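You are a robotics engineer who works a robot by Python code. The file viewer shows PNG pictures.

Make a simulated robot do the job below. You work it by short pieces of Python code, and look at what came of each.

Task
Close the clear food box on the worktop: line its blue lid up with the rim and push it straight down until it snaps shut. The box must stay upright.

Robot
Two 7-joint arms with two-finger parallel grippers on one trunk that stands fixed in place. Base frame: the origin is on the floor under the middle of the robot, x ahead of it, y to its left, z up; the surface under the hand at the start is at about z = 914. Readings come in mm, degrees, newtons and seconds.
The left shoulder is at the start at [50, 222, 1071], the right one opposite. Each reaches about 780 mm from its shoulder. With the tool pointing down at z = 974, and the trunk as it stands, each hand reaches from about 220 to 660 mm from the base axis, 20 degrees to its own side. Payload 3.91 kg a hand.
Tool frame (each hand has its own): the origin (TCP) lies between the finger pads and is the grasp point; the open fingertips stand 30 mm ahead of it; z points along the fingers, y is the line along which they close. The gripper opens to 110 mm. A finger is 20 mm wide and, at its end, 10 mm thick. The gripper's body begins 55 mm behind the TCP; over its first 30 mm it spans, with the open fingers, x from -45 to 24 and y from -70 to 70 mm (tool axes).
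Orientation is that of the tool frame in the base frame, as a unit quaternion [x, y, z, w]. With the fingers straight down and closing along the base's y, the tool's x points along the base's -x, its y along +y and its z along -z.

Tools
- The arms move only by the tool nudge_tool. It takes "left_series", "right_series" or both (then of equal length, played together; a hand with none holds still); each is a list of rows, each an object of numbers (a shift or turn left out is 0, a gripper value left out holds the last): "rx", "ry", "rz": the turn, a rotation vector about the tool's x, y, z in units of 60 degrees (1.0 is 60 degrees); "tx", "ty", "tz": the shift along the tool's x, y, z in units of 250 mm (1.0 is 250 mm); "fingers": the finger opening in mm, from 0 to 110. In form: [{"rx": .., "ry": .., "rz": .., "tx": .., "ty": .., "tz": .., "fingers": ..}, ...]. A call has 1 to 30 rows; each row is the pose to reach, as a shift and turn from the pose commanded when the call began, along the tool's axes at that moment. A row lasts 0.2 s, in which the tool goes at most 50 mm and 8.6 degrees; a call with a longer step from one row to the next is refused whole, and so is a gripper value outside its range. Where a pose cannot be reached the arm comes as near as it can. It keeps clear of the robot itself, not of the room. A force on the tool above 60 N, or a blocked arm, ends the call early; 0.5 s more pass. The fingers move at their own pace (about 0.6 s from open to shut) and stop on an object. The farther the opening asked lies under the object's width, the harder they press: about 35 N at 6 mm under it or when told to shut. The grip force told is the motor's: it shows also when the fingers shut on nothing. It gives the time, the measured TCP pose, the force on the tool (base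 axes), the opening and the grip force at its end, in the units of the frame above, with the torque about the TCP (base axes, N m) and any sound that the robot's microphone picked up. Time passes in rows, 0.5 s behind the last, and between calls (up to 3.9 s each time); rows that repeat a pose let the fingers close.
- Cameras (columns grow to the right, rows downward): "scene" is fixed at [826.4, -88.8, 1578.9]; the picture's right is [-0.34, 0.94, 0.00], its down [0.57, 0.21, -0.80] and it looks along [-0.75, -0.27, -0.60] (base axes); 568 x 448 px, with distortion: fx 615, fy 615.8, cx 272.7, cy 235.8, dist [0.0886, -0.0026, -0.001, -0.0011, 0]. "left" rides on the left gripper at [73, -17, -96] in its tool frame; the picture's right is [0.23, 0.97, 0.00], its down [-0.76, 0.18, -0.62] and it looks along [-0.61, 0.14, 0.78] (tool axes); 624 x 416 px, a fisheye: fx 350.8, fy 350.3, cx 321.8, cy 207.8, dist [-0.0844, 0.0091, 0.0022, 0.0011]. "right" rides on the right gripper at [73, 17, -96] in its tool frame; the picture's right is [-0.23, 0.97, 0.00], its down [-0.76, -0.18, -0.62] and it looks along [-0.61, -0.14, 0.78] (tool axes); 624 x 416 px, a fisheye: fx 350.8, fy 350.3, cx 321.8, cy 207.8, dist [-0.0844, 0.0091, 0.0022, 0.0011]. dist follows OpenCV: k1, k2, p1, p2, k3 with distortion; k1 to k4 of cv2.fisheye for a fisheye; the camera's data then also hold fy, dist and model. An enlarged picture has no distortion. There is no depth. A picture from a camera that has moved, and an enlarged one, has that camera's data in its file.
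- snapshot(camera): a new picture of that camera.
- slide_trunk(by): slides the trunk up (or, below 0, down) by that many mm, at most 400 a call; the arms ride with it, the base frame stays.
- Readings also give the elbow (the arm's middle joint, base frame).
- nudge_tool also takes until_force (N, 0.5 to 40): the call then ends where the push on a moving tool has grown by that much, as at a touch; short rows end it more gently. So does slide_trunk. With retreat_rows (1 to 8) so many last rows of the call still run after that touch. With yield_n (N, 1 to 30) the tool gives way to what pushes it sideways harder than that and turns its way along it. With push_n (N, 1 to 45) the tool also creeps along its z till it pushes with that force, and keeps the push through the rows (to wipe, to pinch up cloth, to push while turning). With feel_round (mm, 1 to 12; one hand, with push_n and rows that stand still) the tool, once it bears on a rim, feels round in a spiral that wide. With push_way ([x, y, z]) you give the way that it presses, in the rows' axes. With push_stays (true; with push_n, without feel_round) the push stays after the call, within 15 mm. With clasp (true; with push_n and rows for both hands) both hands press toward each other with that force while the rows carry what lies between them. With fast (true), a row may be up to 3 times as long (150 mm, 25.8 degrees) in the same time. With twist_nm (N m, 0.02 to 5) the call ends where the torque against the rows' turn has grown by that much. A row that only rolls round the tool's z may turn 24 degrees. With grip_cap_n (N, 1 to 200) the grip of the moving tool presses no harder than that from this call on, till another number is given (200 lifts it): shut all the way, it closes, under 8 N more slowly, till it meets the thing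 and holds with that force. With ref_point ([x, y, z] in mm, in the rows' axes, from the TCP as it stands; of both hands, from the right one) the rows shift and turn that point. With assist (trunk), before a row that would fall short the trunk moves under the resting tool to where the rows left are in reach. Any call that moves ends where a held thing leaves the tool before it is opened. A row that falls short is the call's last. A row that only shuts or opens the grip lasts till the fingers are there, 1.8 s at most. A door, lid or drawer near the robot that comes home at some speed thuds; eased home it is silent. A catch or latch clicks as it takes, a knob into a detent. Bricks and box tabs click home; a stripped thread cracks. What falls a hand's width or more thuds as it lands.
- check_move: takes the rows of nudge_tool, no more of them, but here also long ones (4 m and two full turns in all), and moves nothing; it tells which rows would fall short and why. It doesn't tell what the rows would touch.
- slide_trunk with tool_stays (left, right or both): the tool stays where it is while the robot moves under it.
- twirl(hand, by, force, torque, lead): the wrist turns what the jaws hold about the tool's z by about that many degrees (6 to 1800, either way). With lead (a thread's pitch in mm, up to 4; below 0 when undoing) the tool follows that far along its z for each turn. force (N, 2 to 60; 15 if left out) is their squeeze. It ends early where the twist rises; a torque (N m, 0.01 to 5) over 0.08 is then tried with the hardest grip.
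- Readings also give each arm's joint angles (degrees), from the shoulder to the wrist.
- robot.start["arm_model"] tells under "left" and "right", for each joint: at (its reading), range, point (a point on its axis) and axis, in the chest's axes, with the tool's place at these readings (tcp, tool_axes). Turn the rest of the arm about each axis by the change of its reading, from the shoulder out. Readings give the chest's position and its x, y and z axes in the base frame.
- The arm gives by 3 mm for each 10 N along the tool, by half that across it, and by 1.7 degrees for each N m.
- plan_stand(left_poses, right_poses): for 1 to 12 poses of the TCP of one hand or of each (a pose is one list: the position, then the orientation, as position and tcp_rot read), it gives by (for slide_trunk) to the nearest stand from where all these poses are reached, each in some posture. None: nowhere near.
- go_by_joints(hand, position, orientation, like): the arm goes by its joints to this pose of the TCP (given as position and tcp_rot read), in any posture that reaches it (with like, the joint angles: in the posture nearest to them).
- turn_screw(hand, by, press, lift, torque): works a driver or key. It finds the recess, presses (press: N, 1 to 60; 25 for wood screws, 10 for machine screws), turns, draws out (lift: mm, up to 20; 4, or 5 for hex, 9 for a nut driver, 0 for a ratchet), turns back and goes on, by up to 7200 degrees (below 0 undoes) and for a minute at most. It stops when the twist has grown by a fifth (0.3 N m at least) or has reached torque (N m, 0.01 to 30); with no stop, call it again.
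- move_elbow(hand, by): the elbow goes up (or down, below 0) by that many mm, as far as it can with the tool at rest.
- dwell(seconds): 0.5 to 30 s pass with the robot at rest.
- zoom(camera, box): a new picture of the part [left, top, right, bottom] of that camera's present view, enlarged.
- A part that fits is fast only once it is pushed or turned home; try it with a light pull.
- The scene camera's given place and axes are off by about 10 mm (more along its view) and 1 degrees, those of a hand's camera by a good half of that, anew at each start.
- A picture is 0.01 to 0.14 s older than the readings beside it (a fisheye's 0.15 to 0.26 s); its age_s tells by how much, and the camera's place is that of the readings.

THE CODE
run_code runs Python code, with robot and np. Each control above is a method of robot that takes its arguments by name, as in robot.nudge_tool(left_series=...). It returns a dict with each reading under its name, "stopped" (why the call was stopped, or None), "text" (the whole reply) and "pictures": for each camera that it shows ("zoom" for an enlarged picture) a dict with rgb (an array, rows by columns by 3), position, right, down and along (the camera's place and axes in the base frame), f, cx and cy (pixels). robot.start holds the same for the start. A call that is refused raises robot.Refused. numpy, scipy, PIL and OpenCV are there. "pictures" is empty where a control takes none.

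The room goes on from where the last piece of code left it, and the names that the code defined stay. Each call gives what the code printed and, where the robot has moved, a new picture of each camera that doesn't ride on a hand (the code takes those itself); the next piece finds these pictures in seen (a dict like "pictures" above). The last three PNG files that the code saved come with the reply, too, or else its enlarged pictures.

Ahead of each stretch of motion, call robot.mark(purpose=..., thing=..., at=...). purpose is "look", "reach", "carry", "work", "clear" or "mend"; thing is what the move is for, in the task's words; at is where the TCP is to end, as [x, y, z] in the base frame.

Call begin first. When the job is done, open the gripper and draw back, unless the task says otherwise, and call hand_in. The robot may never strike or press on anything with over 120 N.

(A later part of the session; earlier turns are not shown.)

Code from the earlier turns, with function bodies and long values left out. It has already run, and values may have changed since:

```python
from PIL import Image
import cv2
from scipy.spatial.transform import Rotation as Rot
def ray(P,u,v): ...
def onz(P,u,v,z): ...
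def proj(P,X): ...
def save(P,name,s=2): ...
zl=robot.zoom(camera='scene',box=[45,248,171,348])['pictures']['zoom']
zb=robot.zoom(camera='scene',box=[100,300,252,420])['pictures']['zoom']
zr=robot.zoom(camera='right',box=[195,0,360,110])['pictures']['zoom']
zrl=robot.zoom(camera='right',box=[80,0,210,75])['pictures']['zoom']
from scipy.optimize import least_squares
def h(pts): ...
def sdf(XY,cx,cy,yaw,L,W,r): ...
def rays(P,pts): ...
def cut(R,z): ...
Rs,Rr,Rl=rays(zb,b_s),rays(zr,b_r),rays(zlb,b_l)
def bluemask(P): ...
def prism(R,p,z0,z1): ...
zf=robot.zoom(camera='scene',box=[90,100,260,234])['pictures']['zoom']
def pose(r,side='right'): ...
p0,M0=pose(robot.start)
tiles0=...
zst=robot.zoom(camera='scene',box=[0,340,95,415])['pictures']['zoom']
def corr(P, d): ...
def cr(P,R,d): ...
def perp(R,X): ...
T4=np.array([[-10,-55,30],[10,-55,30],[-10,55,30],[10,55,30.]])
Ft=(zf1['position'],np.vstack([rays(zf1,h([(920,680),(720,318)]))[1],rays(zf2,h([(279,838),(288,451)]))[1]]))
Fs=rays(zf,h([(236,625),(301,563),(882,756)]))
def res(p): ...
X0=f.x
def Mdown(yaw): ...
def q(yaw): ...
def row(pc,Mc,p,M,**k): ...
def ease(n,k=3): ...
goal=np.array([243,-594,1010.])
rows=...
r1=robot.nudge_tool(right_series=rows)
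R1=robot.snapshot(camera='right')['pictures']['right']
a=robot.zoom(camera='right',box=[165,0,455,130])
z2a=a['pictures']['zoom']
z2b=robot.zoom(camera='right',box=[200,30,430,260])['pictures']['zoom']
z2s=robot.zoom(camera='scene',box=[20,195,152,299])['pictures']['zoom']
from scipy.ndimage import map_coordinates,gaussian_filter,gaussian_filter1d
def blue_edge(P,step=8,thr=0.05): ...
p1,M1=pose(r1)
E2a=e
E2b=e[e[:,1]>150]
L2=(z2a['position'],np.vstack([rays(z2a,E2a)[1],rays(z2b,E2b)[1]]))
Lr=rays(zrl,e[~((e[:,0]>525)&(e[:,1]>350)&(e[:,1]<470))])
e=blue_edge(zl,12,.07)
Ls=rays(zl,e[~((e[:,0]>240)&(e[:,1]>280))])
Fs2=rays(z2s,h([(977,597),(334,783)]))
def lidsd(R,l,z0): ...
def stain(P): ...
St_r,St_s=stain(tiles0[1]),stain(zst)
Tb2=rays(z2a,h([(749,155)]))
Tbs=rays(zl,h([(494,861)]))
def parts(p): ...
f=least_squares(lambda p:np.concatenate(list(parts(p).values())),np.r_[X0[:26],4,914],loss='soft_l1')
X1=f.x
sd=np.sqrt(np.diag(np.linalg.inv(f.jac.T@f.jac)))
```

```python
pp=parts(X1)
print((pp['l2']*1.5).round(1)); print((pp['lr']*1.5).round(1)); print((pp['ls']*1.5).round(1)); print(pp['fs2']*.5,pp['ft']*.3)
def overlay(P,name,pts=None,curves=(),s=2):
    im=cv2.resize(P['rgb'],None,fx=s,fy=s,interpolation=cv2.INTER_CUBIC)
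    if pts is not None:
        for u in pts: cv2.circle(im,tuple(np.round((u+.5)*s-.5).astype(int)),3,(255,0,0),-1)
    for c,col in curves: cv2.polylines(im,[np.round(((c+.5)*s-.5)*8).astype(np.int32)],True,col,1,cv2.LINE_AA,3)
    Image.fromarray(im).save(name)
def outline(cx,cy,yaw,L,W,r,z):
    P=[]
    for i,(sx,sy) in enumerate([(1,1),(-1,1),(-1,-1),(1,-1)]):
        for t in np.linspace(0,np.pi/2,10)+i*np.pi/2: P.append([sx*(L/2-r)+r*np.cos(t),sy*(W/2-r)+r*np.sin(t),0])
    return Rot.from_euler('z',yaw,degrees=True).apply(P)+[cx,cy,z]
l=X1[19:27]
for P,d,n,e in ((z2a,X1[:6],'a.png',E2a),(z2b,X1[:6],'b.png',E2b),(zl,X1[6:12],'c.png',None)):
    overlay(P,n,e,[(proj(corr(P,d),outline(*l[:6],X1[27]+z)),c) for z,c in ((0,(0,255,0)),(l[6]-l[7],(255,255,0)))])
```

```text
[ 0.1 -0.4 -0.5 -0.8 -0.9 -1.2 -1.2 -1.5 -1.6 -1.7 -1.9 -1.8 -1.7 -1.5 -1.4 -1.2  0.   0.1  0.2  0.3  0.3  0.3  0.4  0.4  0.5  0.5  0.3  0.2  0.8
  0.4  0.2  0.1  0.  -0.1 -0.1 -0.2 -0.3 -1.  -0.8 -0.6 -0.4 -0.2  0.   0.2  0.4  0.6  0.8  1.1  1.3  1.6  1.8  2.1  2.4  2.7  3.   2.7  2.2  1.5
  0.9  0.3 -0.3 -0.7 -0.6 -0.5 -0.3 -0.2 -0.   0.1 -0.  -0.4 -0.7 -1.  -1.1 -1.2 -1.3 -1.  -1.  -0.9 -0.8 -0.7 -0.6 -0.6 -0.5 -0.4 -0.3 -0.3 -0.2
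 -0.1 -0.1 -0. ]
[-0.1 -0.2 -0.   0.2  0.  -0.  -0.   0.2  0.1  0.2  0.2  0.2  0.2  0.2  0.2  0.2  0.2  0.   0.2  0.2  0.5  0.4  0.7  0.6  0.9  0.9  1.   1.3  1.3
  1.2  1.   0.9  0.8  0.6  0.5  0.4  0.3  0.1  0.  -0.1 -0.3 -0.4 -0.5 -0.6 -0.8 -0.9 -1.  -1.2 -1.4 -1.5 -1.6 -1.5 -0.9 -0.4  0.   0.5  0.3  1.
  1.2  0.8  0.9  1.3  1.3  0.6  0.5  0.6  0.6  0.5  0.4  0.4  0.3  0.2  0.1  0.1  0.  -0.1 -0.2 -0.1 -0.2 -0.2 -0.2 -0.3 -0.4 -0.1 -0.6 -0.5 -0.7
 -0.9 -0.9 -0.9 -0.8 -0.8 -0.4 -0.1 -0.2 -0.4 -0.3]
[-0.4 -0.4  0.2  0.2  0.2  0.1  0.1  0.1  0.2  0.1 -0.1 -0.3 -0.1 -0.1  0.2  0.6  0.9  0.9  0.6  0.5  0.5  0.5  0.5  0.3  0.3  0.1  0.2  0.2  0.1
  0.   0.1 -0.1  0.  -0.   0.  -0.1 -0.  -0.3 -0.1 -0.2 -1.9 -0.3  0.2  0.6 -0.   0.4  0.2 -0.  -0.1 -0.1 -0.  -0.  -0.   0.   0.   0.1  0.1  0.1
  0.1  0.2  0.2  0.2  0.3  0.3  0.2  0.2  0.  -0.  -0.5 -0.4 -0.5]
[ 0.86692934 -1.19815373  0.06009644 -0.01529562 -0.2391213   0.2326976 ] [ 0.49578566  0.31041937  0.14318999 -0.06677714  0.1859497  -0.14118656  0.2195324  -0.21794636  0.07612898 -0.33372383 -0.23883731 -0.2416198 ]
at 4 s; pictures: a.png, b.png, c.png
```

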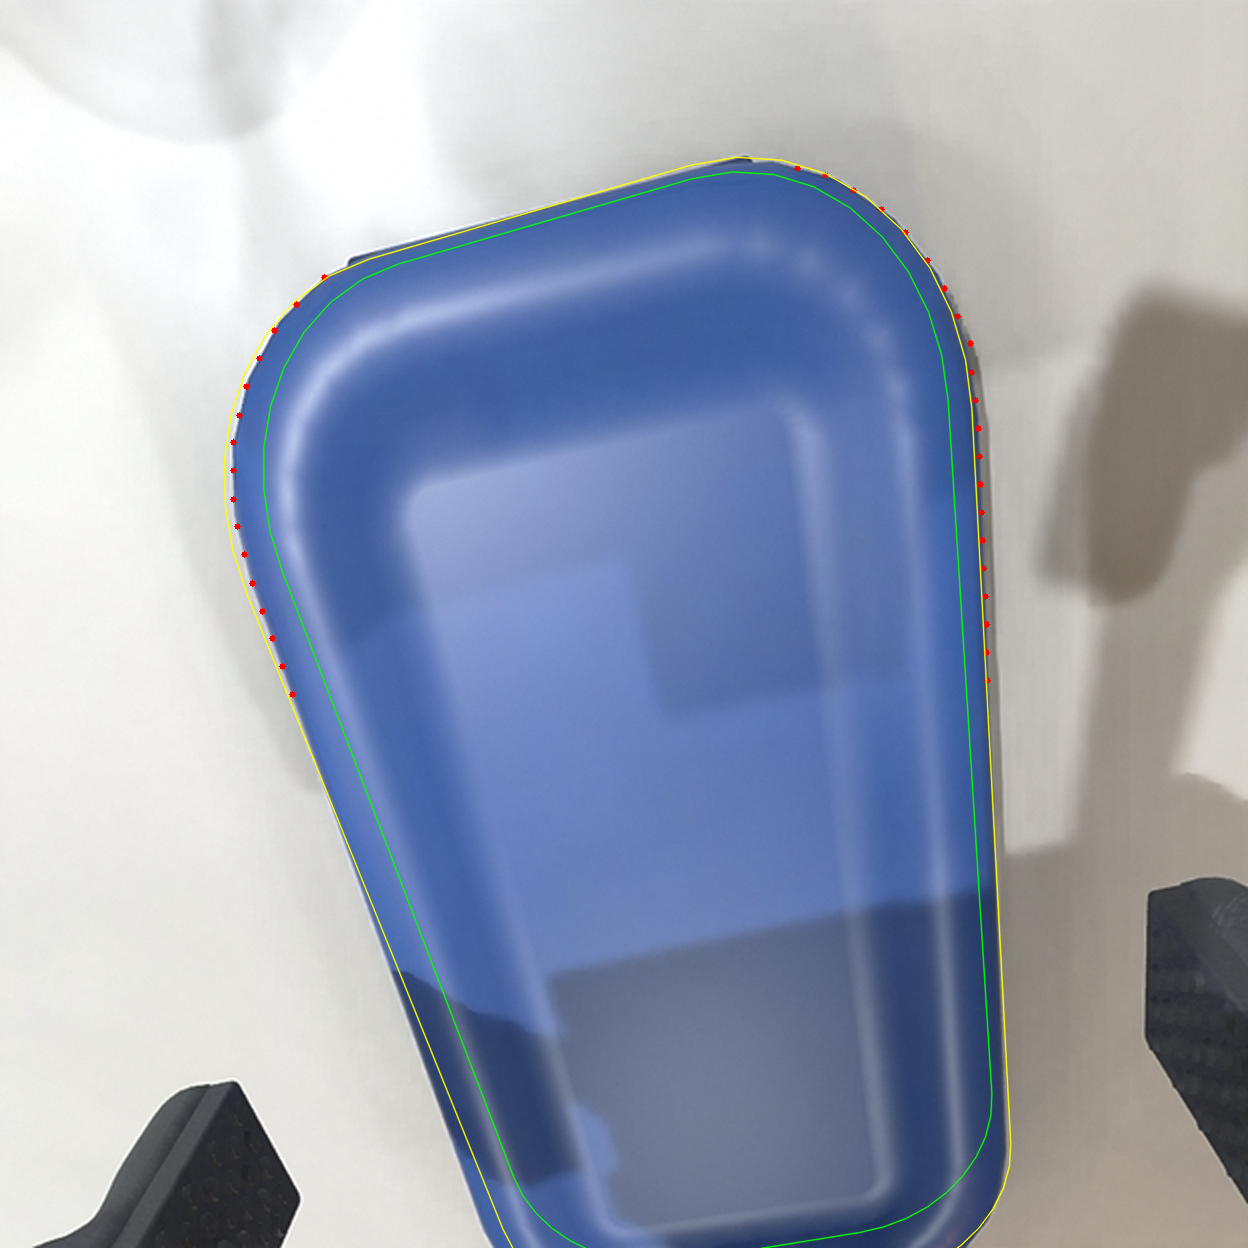

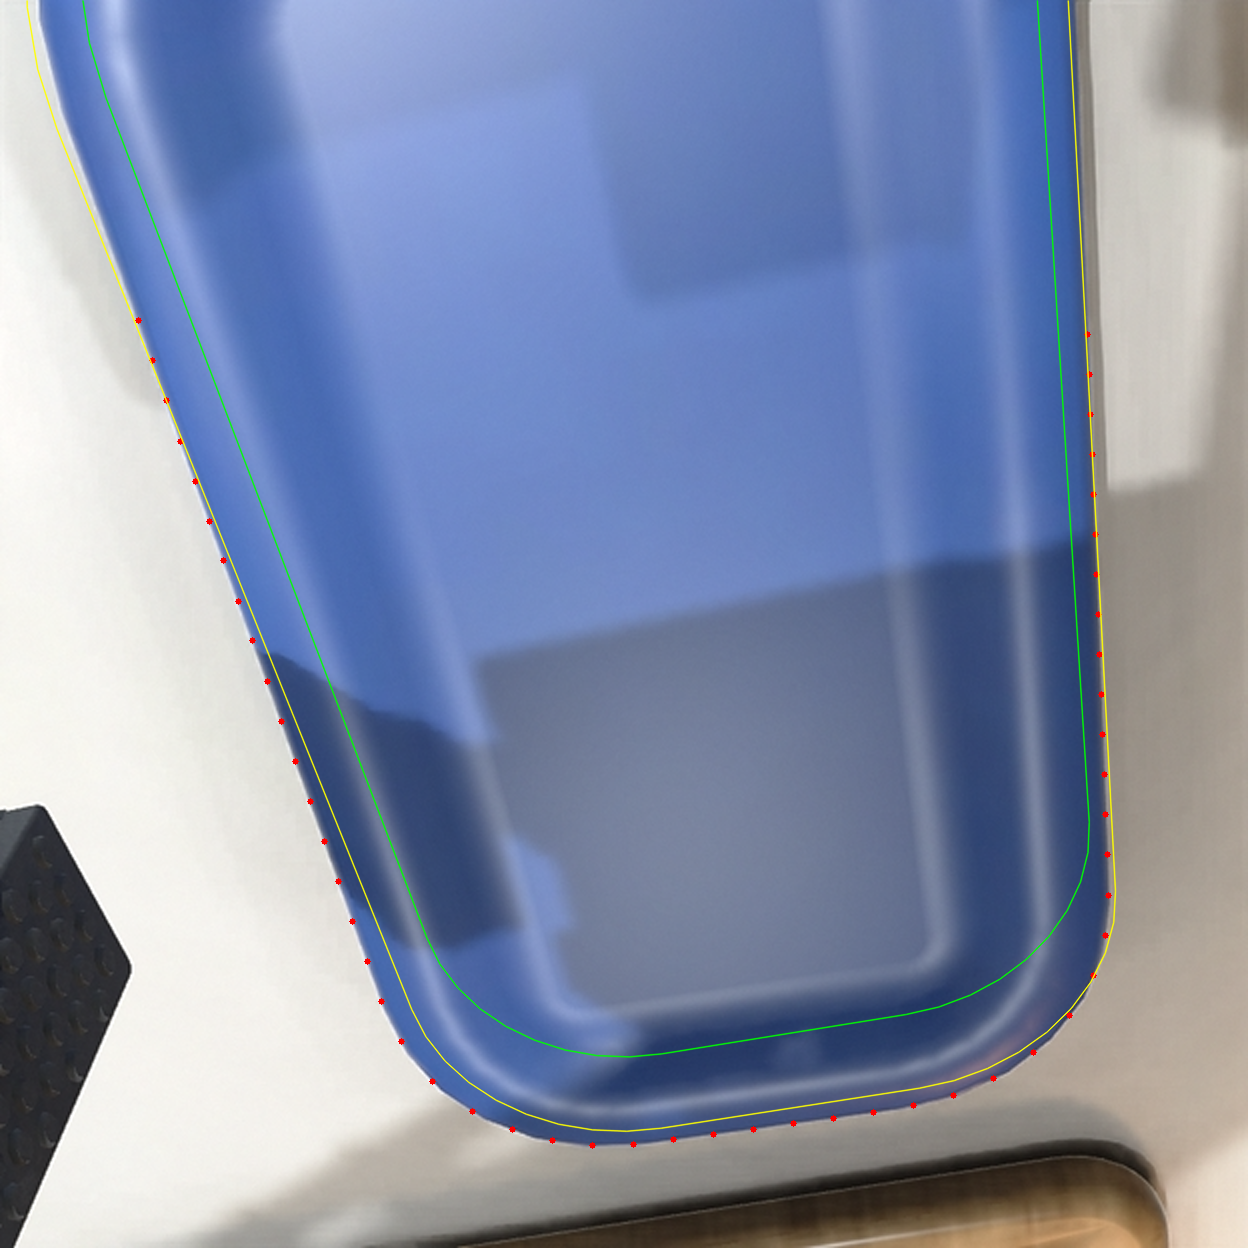

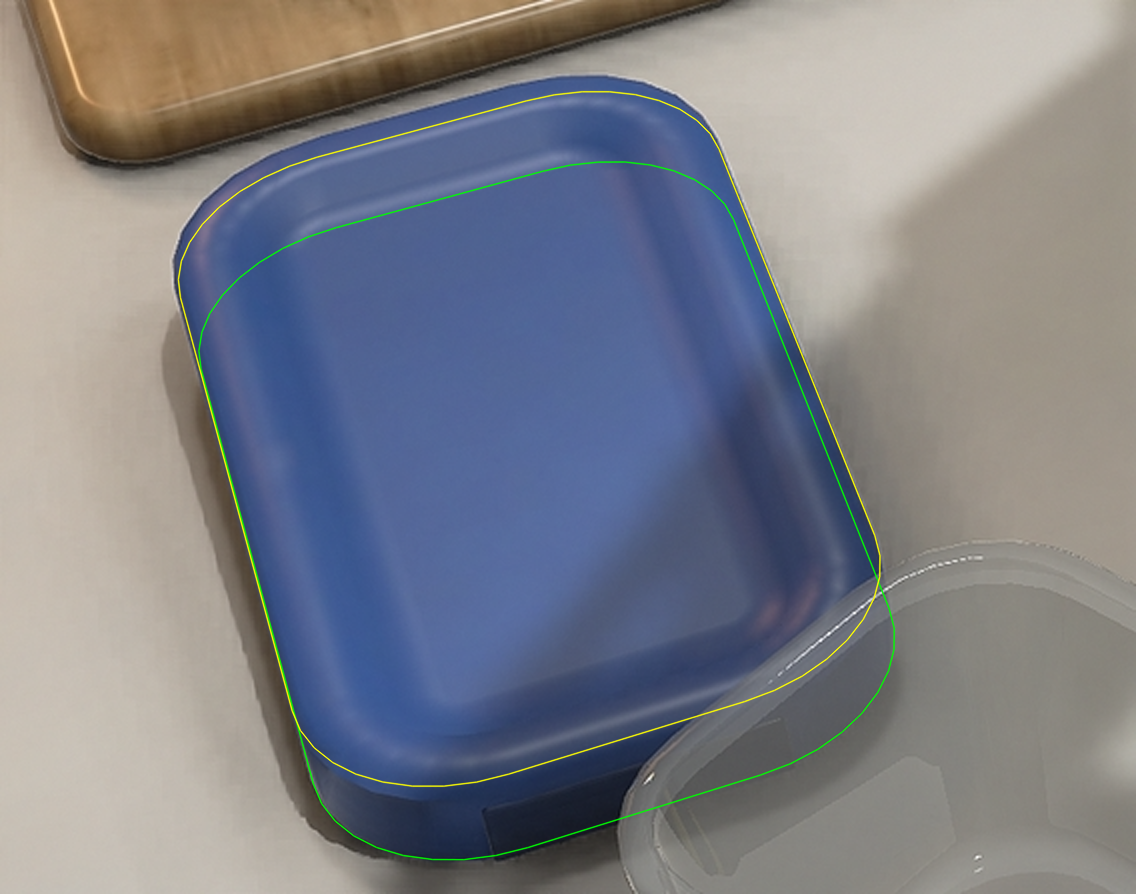

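```python
def tolocal(R,c,M): return (R[0]-c)@M,R[1]@M
def lidM(l): return Rot.from_euler('ZYX',[l[3],l[4],l[5]],degrees=True).as_matrix()
def lid3(R,lp,sh): return lidsd(tolocal(R,lp[:3],lidM(lp)),np.r_[0,0,0,sh],0)
def parts2(p):
    dr,ds,b,lp,sh=p[:6],p[6:12],p[12:19],p[19:25],p[25:30]; zt=p[30]
    return dict(pr=np.r_[dr/[.5,.5,.5,3,3,3],ds/[1,1,1,7,7,14],(zt-914)/1.5,(sh[4]-4)/2],
      ft=perp(cr(zr,Ft,dr),p0+T4@M0.T)/.3,fs=perp(cr(zf,Fs,ds),p0+T4[:3]@M0.T)/.6,fs2=perp(cr(zf,Fs2,ds),p1+T4[[1,3]]@M1.T)/.5,
      br=sdf(cut(cr(zr,Rr,dr),b[6]),*b[:6])/.5,bs=prism(cr(zb,Rs,ds),b[:6],b[6]-2,b[6]+.5)/1.,
      lr=lid3(cr(zr,Lr,dr),lp,sh),ls=lid3(cr(zb,Ls,ds),lp,sh),l2=lid3(cr(z2a,L2,dr),lp,sh),
      st=(cut(cr(zr,St_r,dr),zt)-cut(cr(zb,St_s,ds),zt)).ravel()/.7)
f=least_squares(lambda p:np.concatenate(list(parts2(p).values())),np.r_[X1[:19],239,-595,914,44,0,0,171,96,29,20,4,914],loss='soft_l1')
X2=f.x; sd=np.sqrt(np.diag(np.linalg.inv(f.jac.T@f.jac)))
for s in (slice(0,6),slice(6,12),slice(12,19),slice(19,25),slice(25,31)): print(X2[s].round(2),sd[s].round(2))
print({k:round(float(np.sqrt(np.mean(v**2))),2) for k,v in parts2(X2).items()})
za=robot.zoom(camera='scene',box=[45,248,171,348])['pictures']['zoom']
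zc=robot.zoom(camera='left',box=[0,0,44,34])['pictures']['zoom']
save(za,'a.png');save(zc,'b.png')
```

```text
[ 0.44  0.09 -0.1  -0.4   0.77  3.08] [0.13 0.16 0.12 0.55 0.43 0.56]
[ 0.3  -1.03  0.48  6.08 -5.26 11.78] [0.11 0.13 0.2  1.64 1.38 2.7 ]
[ 333.05 -415.11   75.37  162.16   90.47   25.92  971.5 ] [0.4  0.36 0.27 0.64 0.41 0.82 0.94]
[ 239.99 -594.05  917.85   44.37    4.4    -0.53] [0.42 0.39 1.09 0.23 0.48 0.41]
[168.96  97.73  30.13  14.57   1.55 913.65] [0.91 0.42 0.64 2.19 2.77 1.  ]
{'pr': 0.71, 'ft': 0.89, 'fs': 0.58, 'fs2': 1.84, 'br': 0.35, 'bs': 0.7, 'lr': 0.29, 'ls': 0.38, 'l2': 0.47, 'st': 1.3}
at 4 s; pictures: a.png, b.png
```

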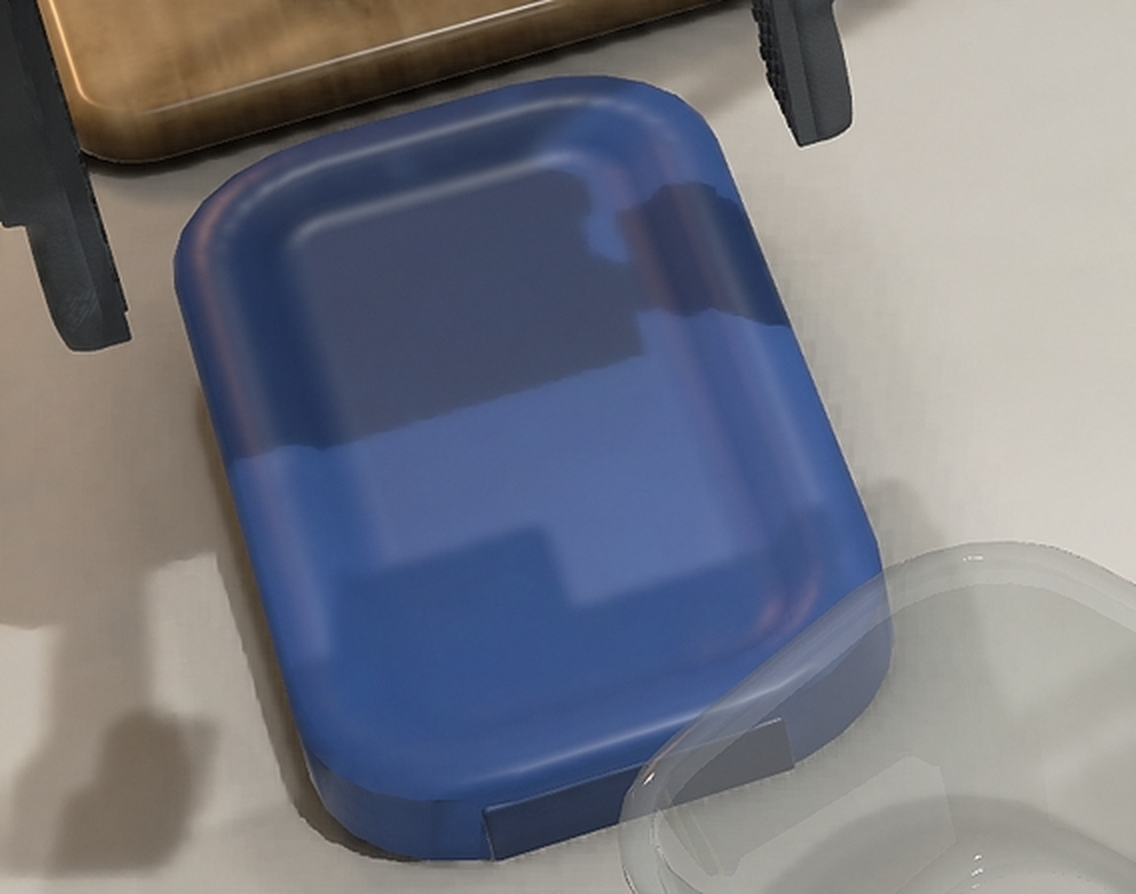

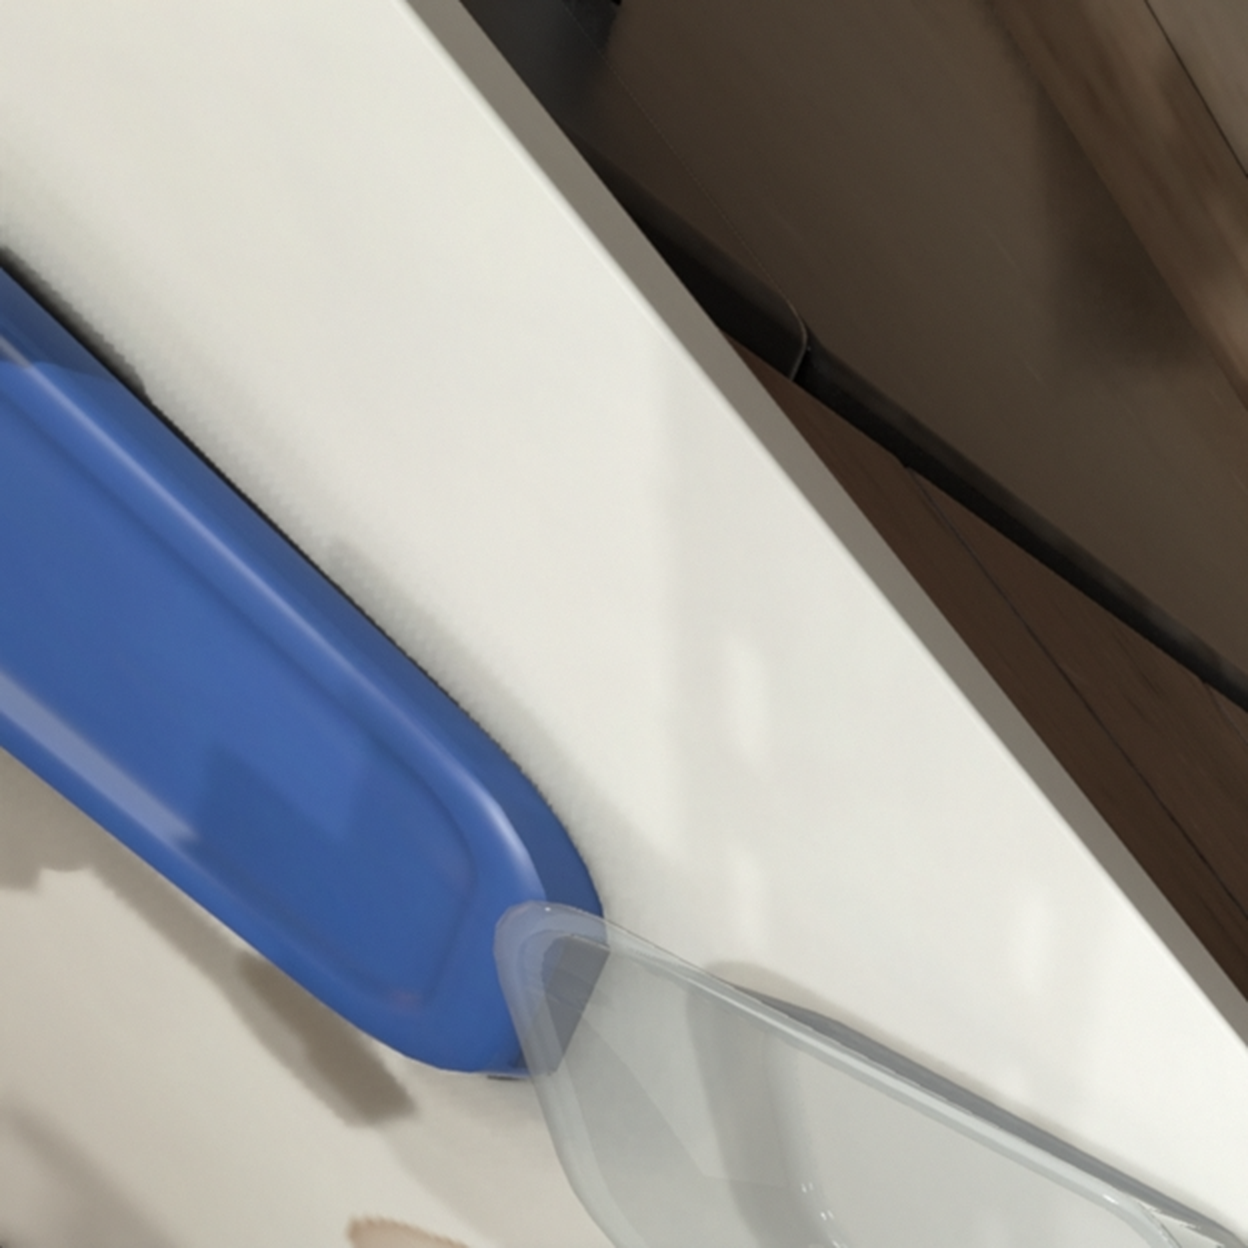

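```python
zc=robot.zoom(camera='left',box=[0,0,40,70])['pictures']['zoom']
save(zc,'a.png')
zd=robot.zoom(camera='right',box=[270,190,430,290])['pictures']['zoom']
save(zd,'b.png')
ze=robot.zoom(camera='scene',box=[68,300,152,352])['pictures']['zoom']
save(np.clip((ze['rgb']/255.)**.7*255,0,255).astype(np.uint8),'c.png')
```

```text
at 4 s; pictures: a.png, b.png, c.png
```

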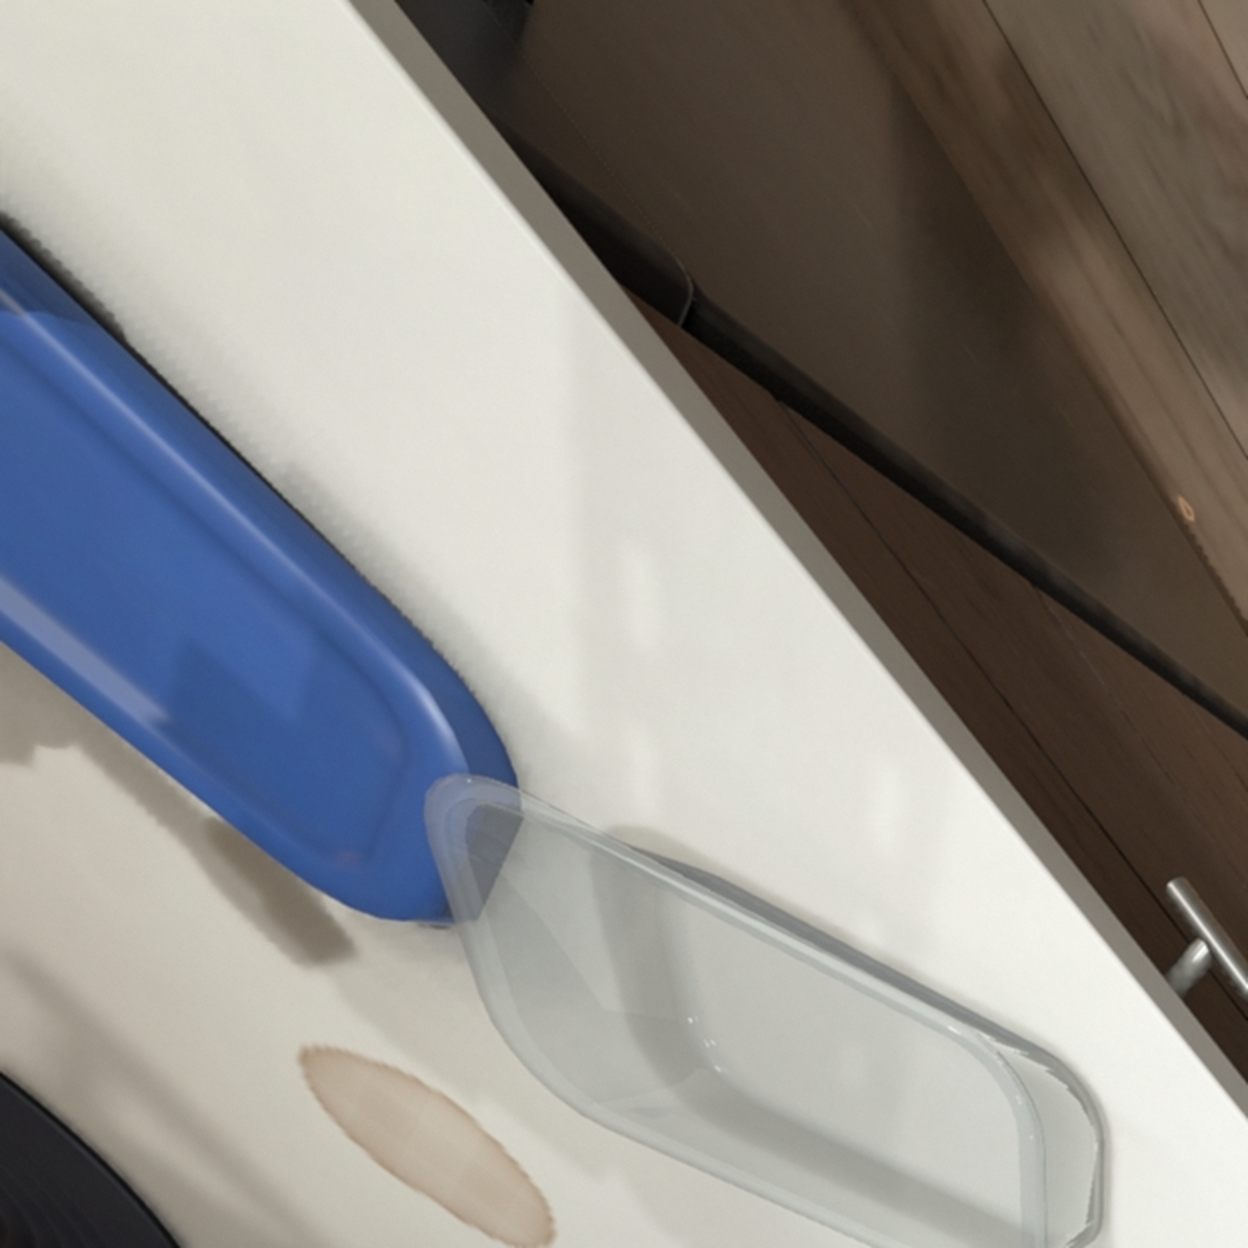

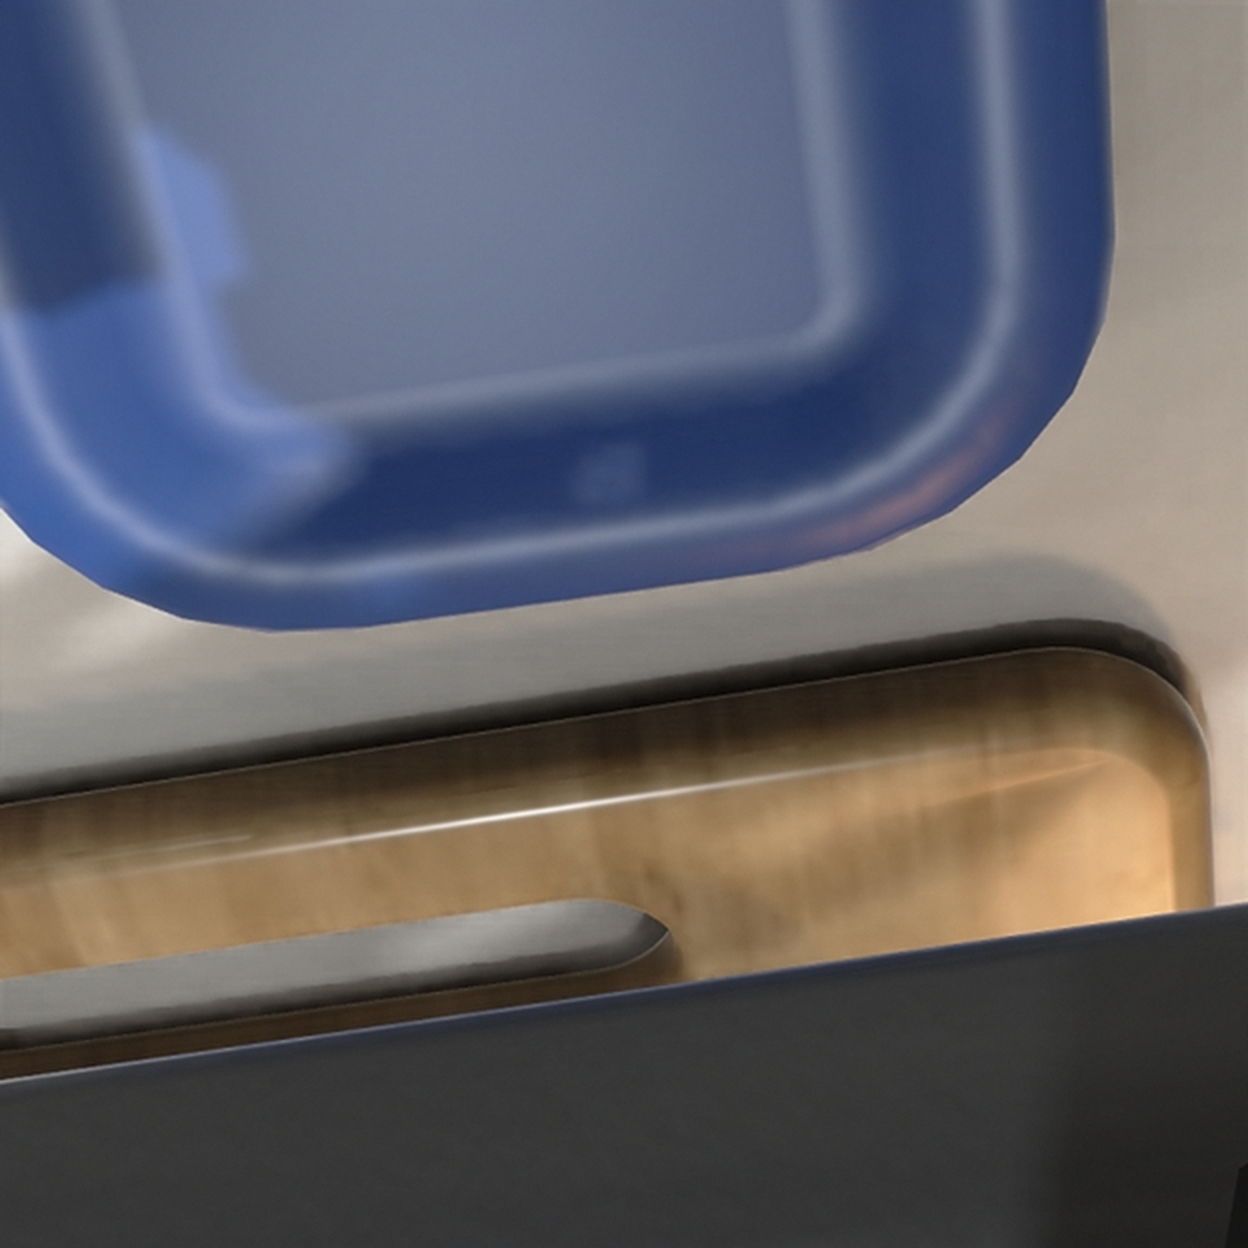

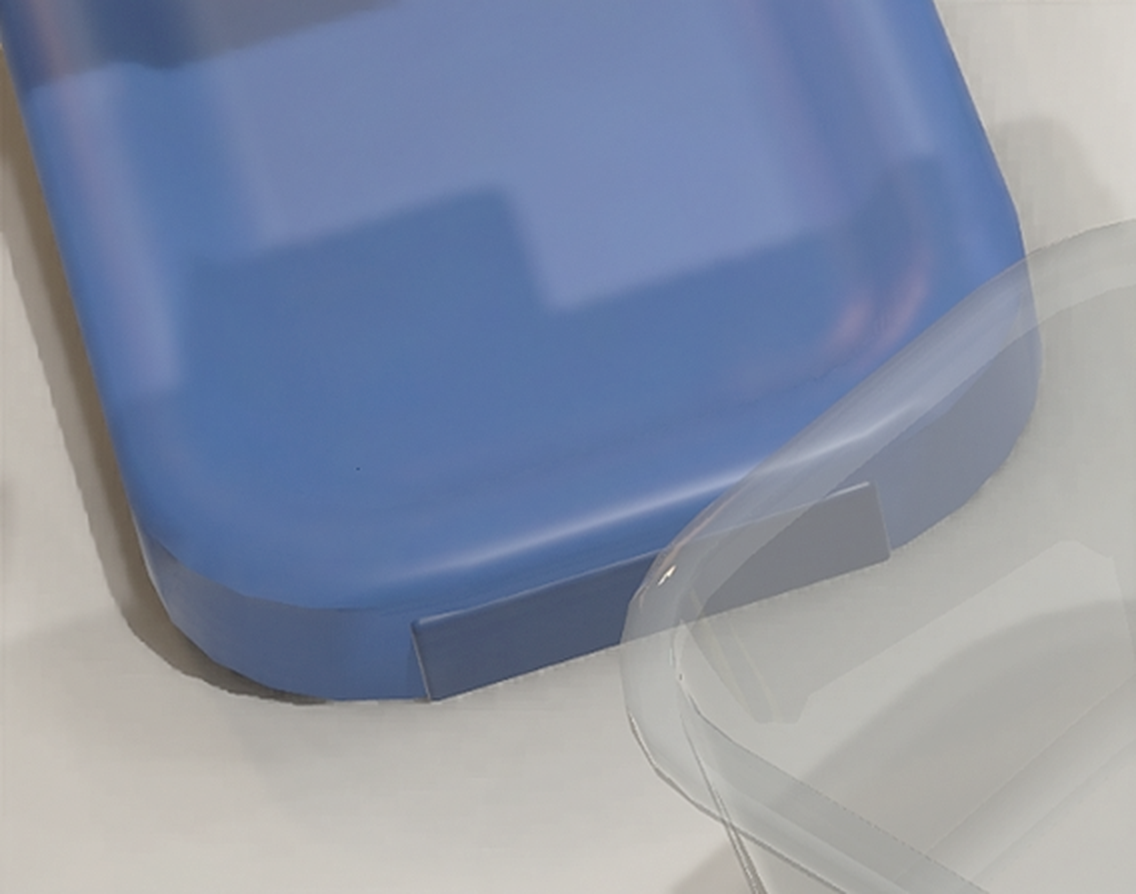

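```python
def lid4(R,lp,sh):
    L,W,r,h1,i1,h2,i2=sh; Q=tolocal(R,lp[:3],lidM(lp))
    prof=[(h1*t,i1*t) for t in np.linspace(0,1,5)]+[(h1+h2*t,i1+i2*t) for t in (.5,1)]
    return np.min([sdf(cut(Q,z),0,0,0,L,W,r)+i for z,i in prof],0)
def ring1(R,lp,sh): return sdf(cut(tolocal(R,lp[:3],lidM(lp)),sh[3]),0,0,0,*sh[:3])+sh[4]
def ring0(R,lp,sh): return sdf(cut(tolocal(R,lp[:3],lidM(lp)),0),0,0,0,*sh[:3])
Cr=rays(ze,h([(150,538),(190,571),(250,597),(322,608),(400,606),(520,580)]))
Bt=rays(ze,h([(170,622),(210,662),(270,688),(340,700),(410,699),(930,532),(990,483),(1028,424),(1042,368)]))
e=blue_edge(zd,25); e=e[e[:,1]>60]
L2=(z2a['position'],np.vstack([rays(z2a,E2a)[1],rays(z2b,E2b)[1],rays(zd,e)[1]]))
def jit(R,p,j):
    W=Rot.from_rotvec(np.radians(j[:3])).as_matrix(); return p+W@(R[0]-p)+j[3:],R[1]@W.T
def jpts(p,M,j,T): return p+j[3:]+T@(Rot.from_rotvec(np.radians(j[:3])).as_matrix()@M).T
JS=np.array([.1,.1,.1,.5,.5,.5])
def parts3(p):
    dr,ds,b,lp,sh=p[:6],p[6:12],p[12:19],p[19:25],p[25:32]; zt=p[32]; j0,j1=p[33:39],p[39:45]
    v0=lambda R:jit(cr(zr,R,dr),p0,j0); v1=lambda R:jit(cr(z2a,R,dr),p1,j1); vs=lambda R:cr(zb,R,ds)
    return dict(pr=np.r_[dr/[.5,.5,.5,3,3,3],ds/[1,1,1,7,7,14],(zt-914)/1.5,(sh[4]-0)/1.5,(sh[5]-2)/2,(sh[6]-2)/2,j0/JS,j1/JS],
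      ft=perp(cr(zr,Ft,dr),p0+T4@M0.T)/.3,fs=perp(vs(Fs),jpts(p0,M0,j0,T4[:3]))/.4,fs2=perp(vs(Fs2),jpts(p1,M1,j1,T4[[1,3]]))/.5,
      br=sdf(cut(v0(Rr),b[6]),*b[:6])/.4,bs=prism(vs(Rs),b[:6],b[6]-2,b[6]+.5)/1.,
      lr=lid4(v0(Lr),lp,sh)/.6,ls=lid4(vs(Ls),lp,sh)/.8,l2=lid4(v1(L2),lp,sh)/.5,cr=ring1(vs(Cr),lp,sh)/.5,bt=ring0(vs(Bt),lp,sh)/.5,
      st=(cut(v0(St_r),zt)-cut(vs(St_s),zt)).ravel()/.7)
f=least_squares(lambda p:np.concatenate(list(parts3(p).values())),np.r_[X2[:28],13,0,3,2,914,np.zeros(12)],loss='soft_l1')
X3=f.x; sd=np.sqrt(np.diag(np.linalg.inv(f.jac.T@f.jac)))
for s in (slice(0,6),slice(6,12),slice(12,19),slice(19,25),slice(25,33),slice(33,45)): print(X3[s].round(2),sd[s].round(2))
pp=parts3(X3);print({k:round(float(np.sqrt(np.mean(v**2))),2) for k,v in pp.items()})
print((pp['l2']*.5).round(1)); print((pp['lr']*.6).round(1)); print((pp['bs']).round(1))
```

```text
[ 0.4   0.21 -0.05 -0.78  0.64  3.17] [0.16 0.18 0.15 0.57 0.47 0.52]
[ 0.24 -0.87  0.38  2.84 -6.51 14.82] [0.14 0.2  0.24 3.06 1.8  2.67]
[ 332.89 -415.41   75.19  161.46   90.14   25.75  972.21] [0.63 1.35 0.3  0.62 0.38 0.67 0.95]
[ 239.47 -593.65  917.18   44.6     3.38   -0.19] [0.65 1.46 1.14 0.28 0.25 0.24]
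[169.33  97.29  29.81  14.66   0.03   1.95   2.17 913.64] [0.83 0.53 0.39 0.57 0.26 1.32 1.53 1.07]
[ 0.01  0.02 -0.24 -0.07 -1.11 -0.28 -0.03 -0.04  0.95  0.1   1.05  0.32] [0.1  0.1  0.27 0.49 1.41 0.58 0.1  0.11 0.31 0.5  1.43 0.57]
{'pr': 2.0, 'ft': 0.85, 'fs': 0.75, 'fs2': 1.62, 'br': 0.38, 'bs': 0.62, 'lr': 0.27, 'ls': 0.34, 'l2': 0.22, 'cr': 0.6, 'bt': 0.37, 'st': 0.53}
[-0.1 -0.2 -0.1 -0.1  0.  -0.1  0.1 -0.1 -0.  -0.1 -0.2 -0.   0.  -0.   0.   0.   0.   0.1  0.1  0.1  0.1  0.1  0.1  0.1  0.1  0.2 -0.  -0.1  0.5
  0.1  0.  -0.  -0.  -0.1 -0.1 -0.1 -0.2  0.  -0.   0.   0.   0.1  0.1  0.   0.1  0.   0.   0.1  0.1  0.   0.   0.   0.1  0.1  0.1 -0.1  0.1  0.1
  0.  -0.  -0.1 -0.2 -0.  -0.   0.   0.   0.   0.  -0.2 -0.2 -0.1 -0.1 -0.1 -0.2 -0.3 -0.1 -0.1 -0.1 -0.  -0.  -0.  -0.  -0.   0.   0.   0.   0.1
  0.1  0.1  0.1  0.2  0.1  0.   0.2 -0.1 -0.1 -0.2  0.   0.   0.1  0.   0.1  0.1  0.1  0.1 -0.  -0.2 -0.1  0.1 -0.   0.   0.1 -0.1 -0.2 -0.  -0.
 -0. ]
[ 0.1 -0.   0.1  0.3  0.1  0.   0.   0.2  0.1  0.1  0.1  0.1  0.1  0.1  0.   0.  -0.  -0.2 -0.  -0.1  0.2  0.   0.2  0.1  0.2 -0.  -0.1 -0.   0.1
  0.1  0.1  0.1  0.   0.   0.   0.   0.   0.   0.   0.   0.   0.  -0.  -0.  -0.  -0.   0.  -0.  -0.  -0.1 -0.  -0.2  0.   0.2  0.1  0.1  0.   0.4
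  0.5  0.2  0.3  0.6  0.7  0.  -0.   0.1  0.1  0.1  0.   0.   0.  -0.  -0.  -0.  -0.  -0.1 -0.2 -0.  -0.1  0.   0.1 -0.  -0.1  0.3 -0.1 -0.  -0.2
 -0.3 -0.3 -0.2 -0.1 -0.3 -0.2 -0.1 -0.1 -0.1 -0. ]
[ 0.1  0.2  1.4  1.3  0.1  0.2 -0.3 -0.9  0.1  0.9  1.1  0.8 -0.2 -0.5 -0.2  0.6  0.5  1.   0.5  0.2  0.1 -0.1 -0.3  0.2 -0.2]
at 4 s; pictures: none, as the robot has not moved
```

```python
JS=np.array([.25,.25,.7,1,1,1])
f=least_squares(lambda p:np.concatenate(list(parts3(p).values())),X3)
X3=f.x; sd=np.sqrt(np.diag(np.linalg.inv(f.jac.T@f.jac)))
for s in (slice(0,6),slice(6,12),slice(12,19),slice(19,25),slice(25,33),slice(33,45)): print(X3[s].round(2),sd[s].round(2))
pp=parts3(X3);print({k:round(float(np.sqrt(np.mean(v**2))),2) for k,v in pp.items()})
j1=X3[39:45]; W=Rot.from_rotvec(np.radians(j1[:3])).as_matrix(); lp=X3[19:25]
cl=p1+W.T@(lp[:3]-p1-j1[3:]); Ml=W.T@lidM(lp)
print('lid as the readings see it',cl.round(1),Rot.from_matrix(Ml).as_euler('ZYX',degrees=True).round(2))
g=least_squares(lambda x:lid4(cr(z2a,L2,X3[:6]),x,X3[25:32]),lp); print(g.x.round(2),np.std(g.fun))
print(Rot.from_matrix(M1@np.diag([1,-1,-1])).as_euler('ZYX',degrees=True))
```

```text
[ 0.28  0.18 -0.12 -0.59  0.36  3.38] [0.2  0.18 0.13 0.56 0.55 0.38]
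[ 0.3  -0.88  0.33  1.84 -5.67 18.22] [0.17 0.22 0.26 2.94 2.19 2.46]
[ 332.81 -415.81   75.19  160.82   89.77   25.7   972.96] [0.97 0.89 0.33 0.54 0.34 0.63 0.92]
[ 239.75 -593.32  918.05   44.7     3.31   -0.22] [1.02 1.01 1.11 0.31 0.25 0.27]
[168.81  96.84  29.64  14.59  -0.03   1.98   2.17 914.27] [0.8  0.49 0.37 0.51 0.24 1.31 1.52 1.05]
[ 0.09  0.13 -0.29  0.   -1.77 -0.93 -0.21 -0.25  1.08  0.15  1.79  0.77] [0.18 0.21 0.3  0.89 0.84 0.84 0.21 0.22 0.32 0.9  0.86 0.76]
{'pr': 0.8, 'ft': 0.71, 'fs': 0.64, 'fs2': 1.06, 'br': 0.38, 'bs': 0.6, 'lr': 0.22, 'ls': 0.33, 'l2': 0.2, 'cr': 0.59, 'bt': 0.4, 'st': 0.22}
lid as the readings see it [ 239.2 -594.7  917.3] [43.63  3.34  0.1 ]
[ 239.14 -594.79  917.36   43.59    3.19    0.07] 0.09316978408948975
[45.64491754 -0.08886692  0.21117411]
at 4 s; pictures: none, as the robot has not moved
```

```python
FL=np.diag([1,-1,-1.])
def path(pc,Mc,p,M,n,k=3,**kw):
    rv=Rot.from_matrix(Mc.T@M).as_rotvec()
    return [row(pc,Mc,pc+(p-pc)*s,Mc@Rot.from_rotvec(rv*s).as_matrix(),**kw) for s in ease(n,k)]
Ml=Rot.from_euler('ZYX',[43.6,3.3,0.1],degrees=True).as_matrix()
pg=cl+Ml[:,2]*30; Mg=Ml@FL; print(pg)
robot.mark(purpose='reach',thing='blue lid',at=pg.tolist())
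r2=robot.nudge_tool(right_series=path(p1,M1,pg,Mg,7)); print(r2['text'])
p2,M2=pose(r2); print(Rot.from_matrix(M2@FL).as_euler('ZYX',degrees=True))
R2=robot.snapshot(camera='right')['pictures']['right']; save(R2,'R2.png')
z3s=robot.zoom(camera='scene',box=[35,240,171,348])['pictures']['zoom']; save(z3s,'a.png')
```

```text
[ 240.49934892 -593.57892627  947.24642905]
t: 6.0
left_position: [336.1, -58.7, 1259.5]
left_tcp_rot: [0.0, 1.0, -0.001, 0.0]
left_wrist_force: [-0.3, 0.2, -0.2]
left_torque: [0.01, 0.03, 0.02]
left_width: 110.0
left_grip_force: 0.0
left_joint angles: [146.1, -7.4, -96.8, 47.6, -36.8, 115.2, -115.7]
left_elbow: [213.7, 166.0, 1308.6]
right_position: [241.1, -594.0, 948.4]
right_tcp_rot: [0.929, 0.369, -0.026, 0.01]
right_wrist_force: [0.2, -0.3, 0.8]
right_torque: [0.03, -0.03, 0.01]
right_width: 110.0
right_grip_force: 0.1
right_joint angles: [25.5, 124.8, -47.6, 96.7, -62.5, 73.0, -62.4]
right_elbow: [-5.7, -476.1, 1221.5]
right joints allow a turn about the tool's z of: [260.0, -110.0]
trunk travel left (down, up): [-313.0, 169.0]
chest position: [-0.4, 0.5, 1071.6]
chest axes: [[1.0, 0.0, 0.0], [0.0, 1.0, -0.0001], [0.0, 0.0001, 1.0]]
[43.327052    3.19240912  0.03489075]
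at 6 s; pictures: scene, R2.png, a.png
```

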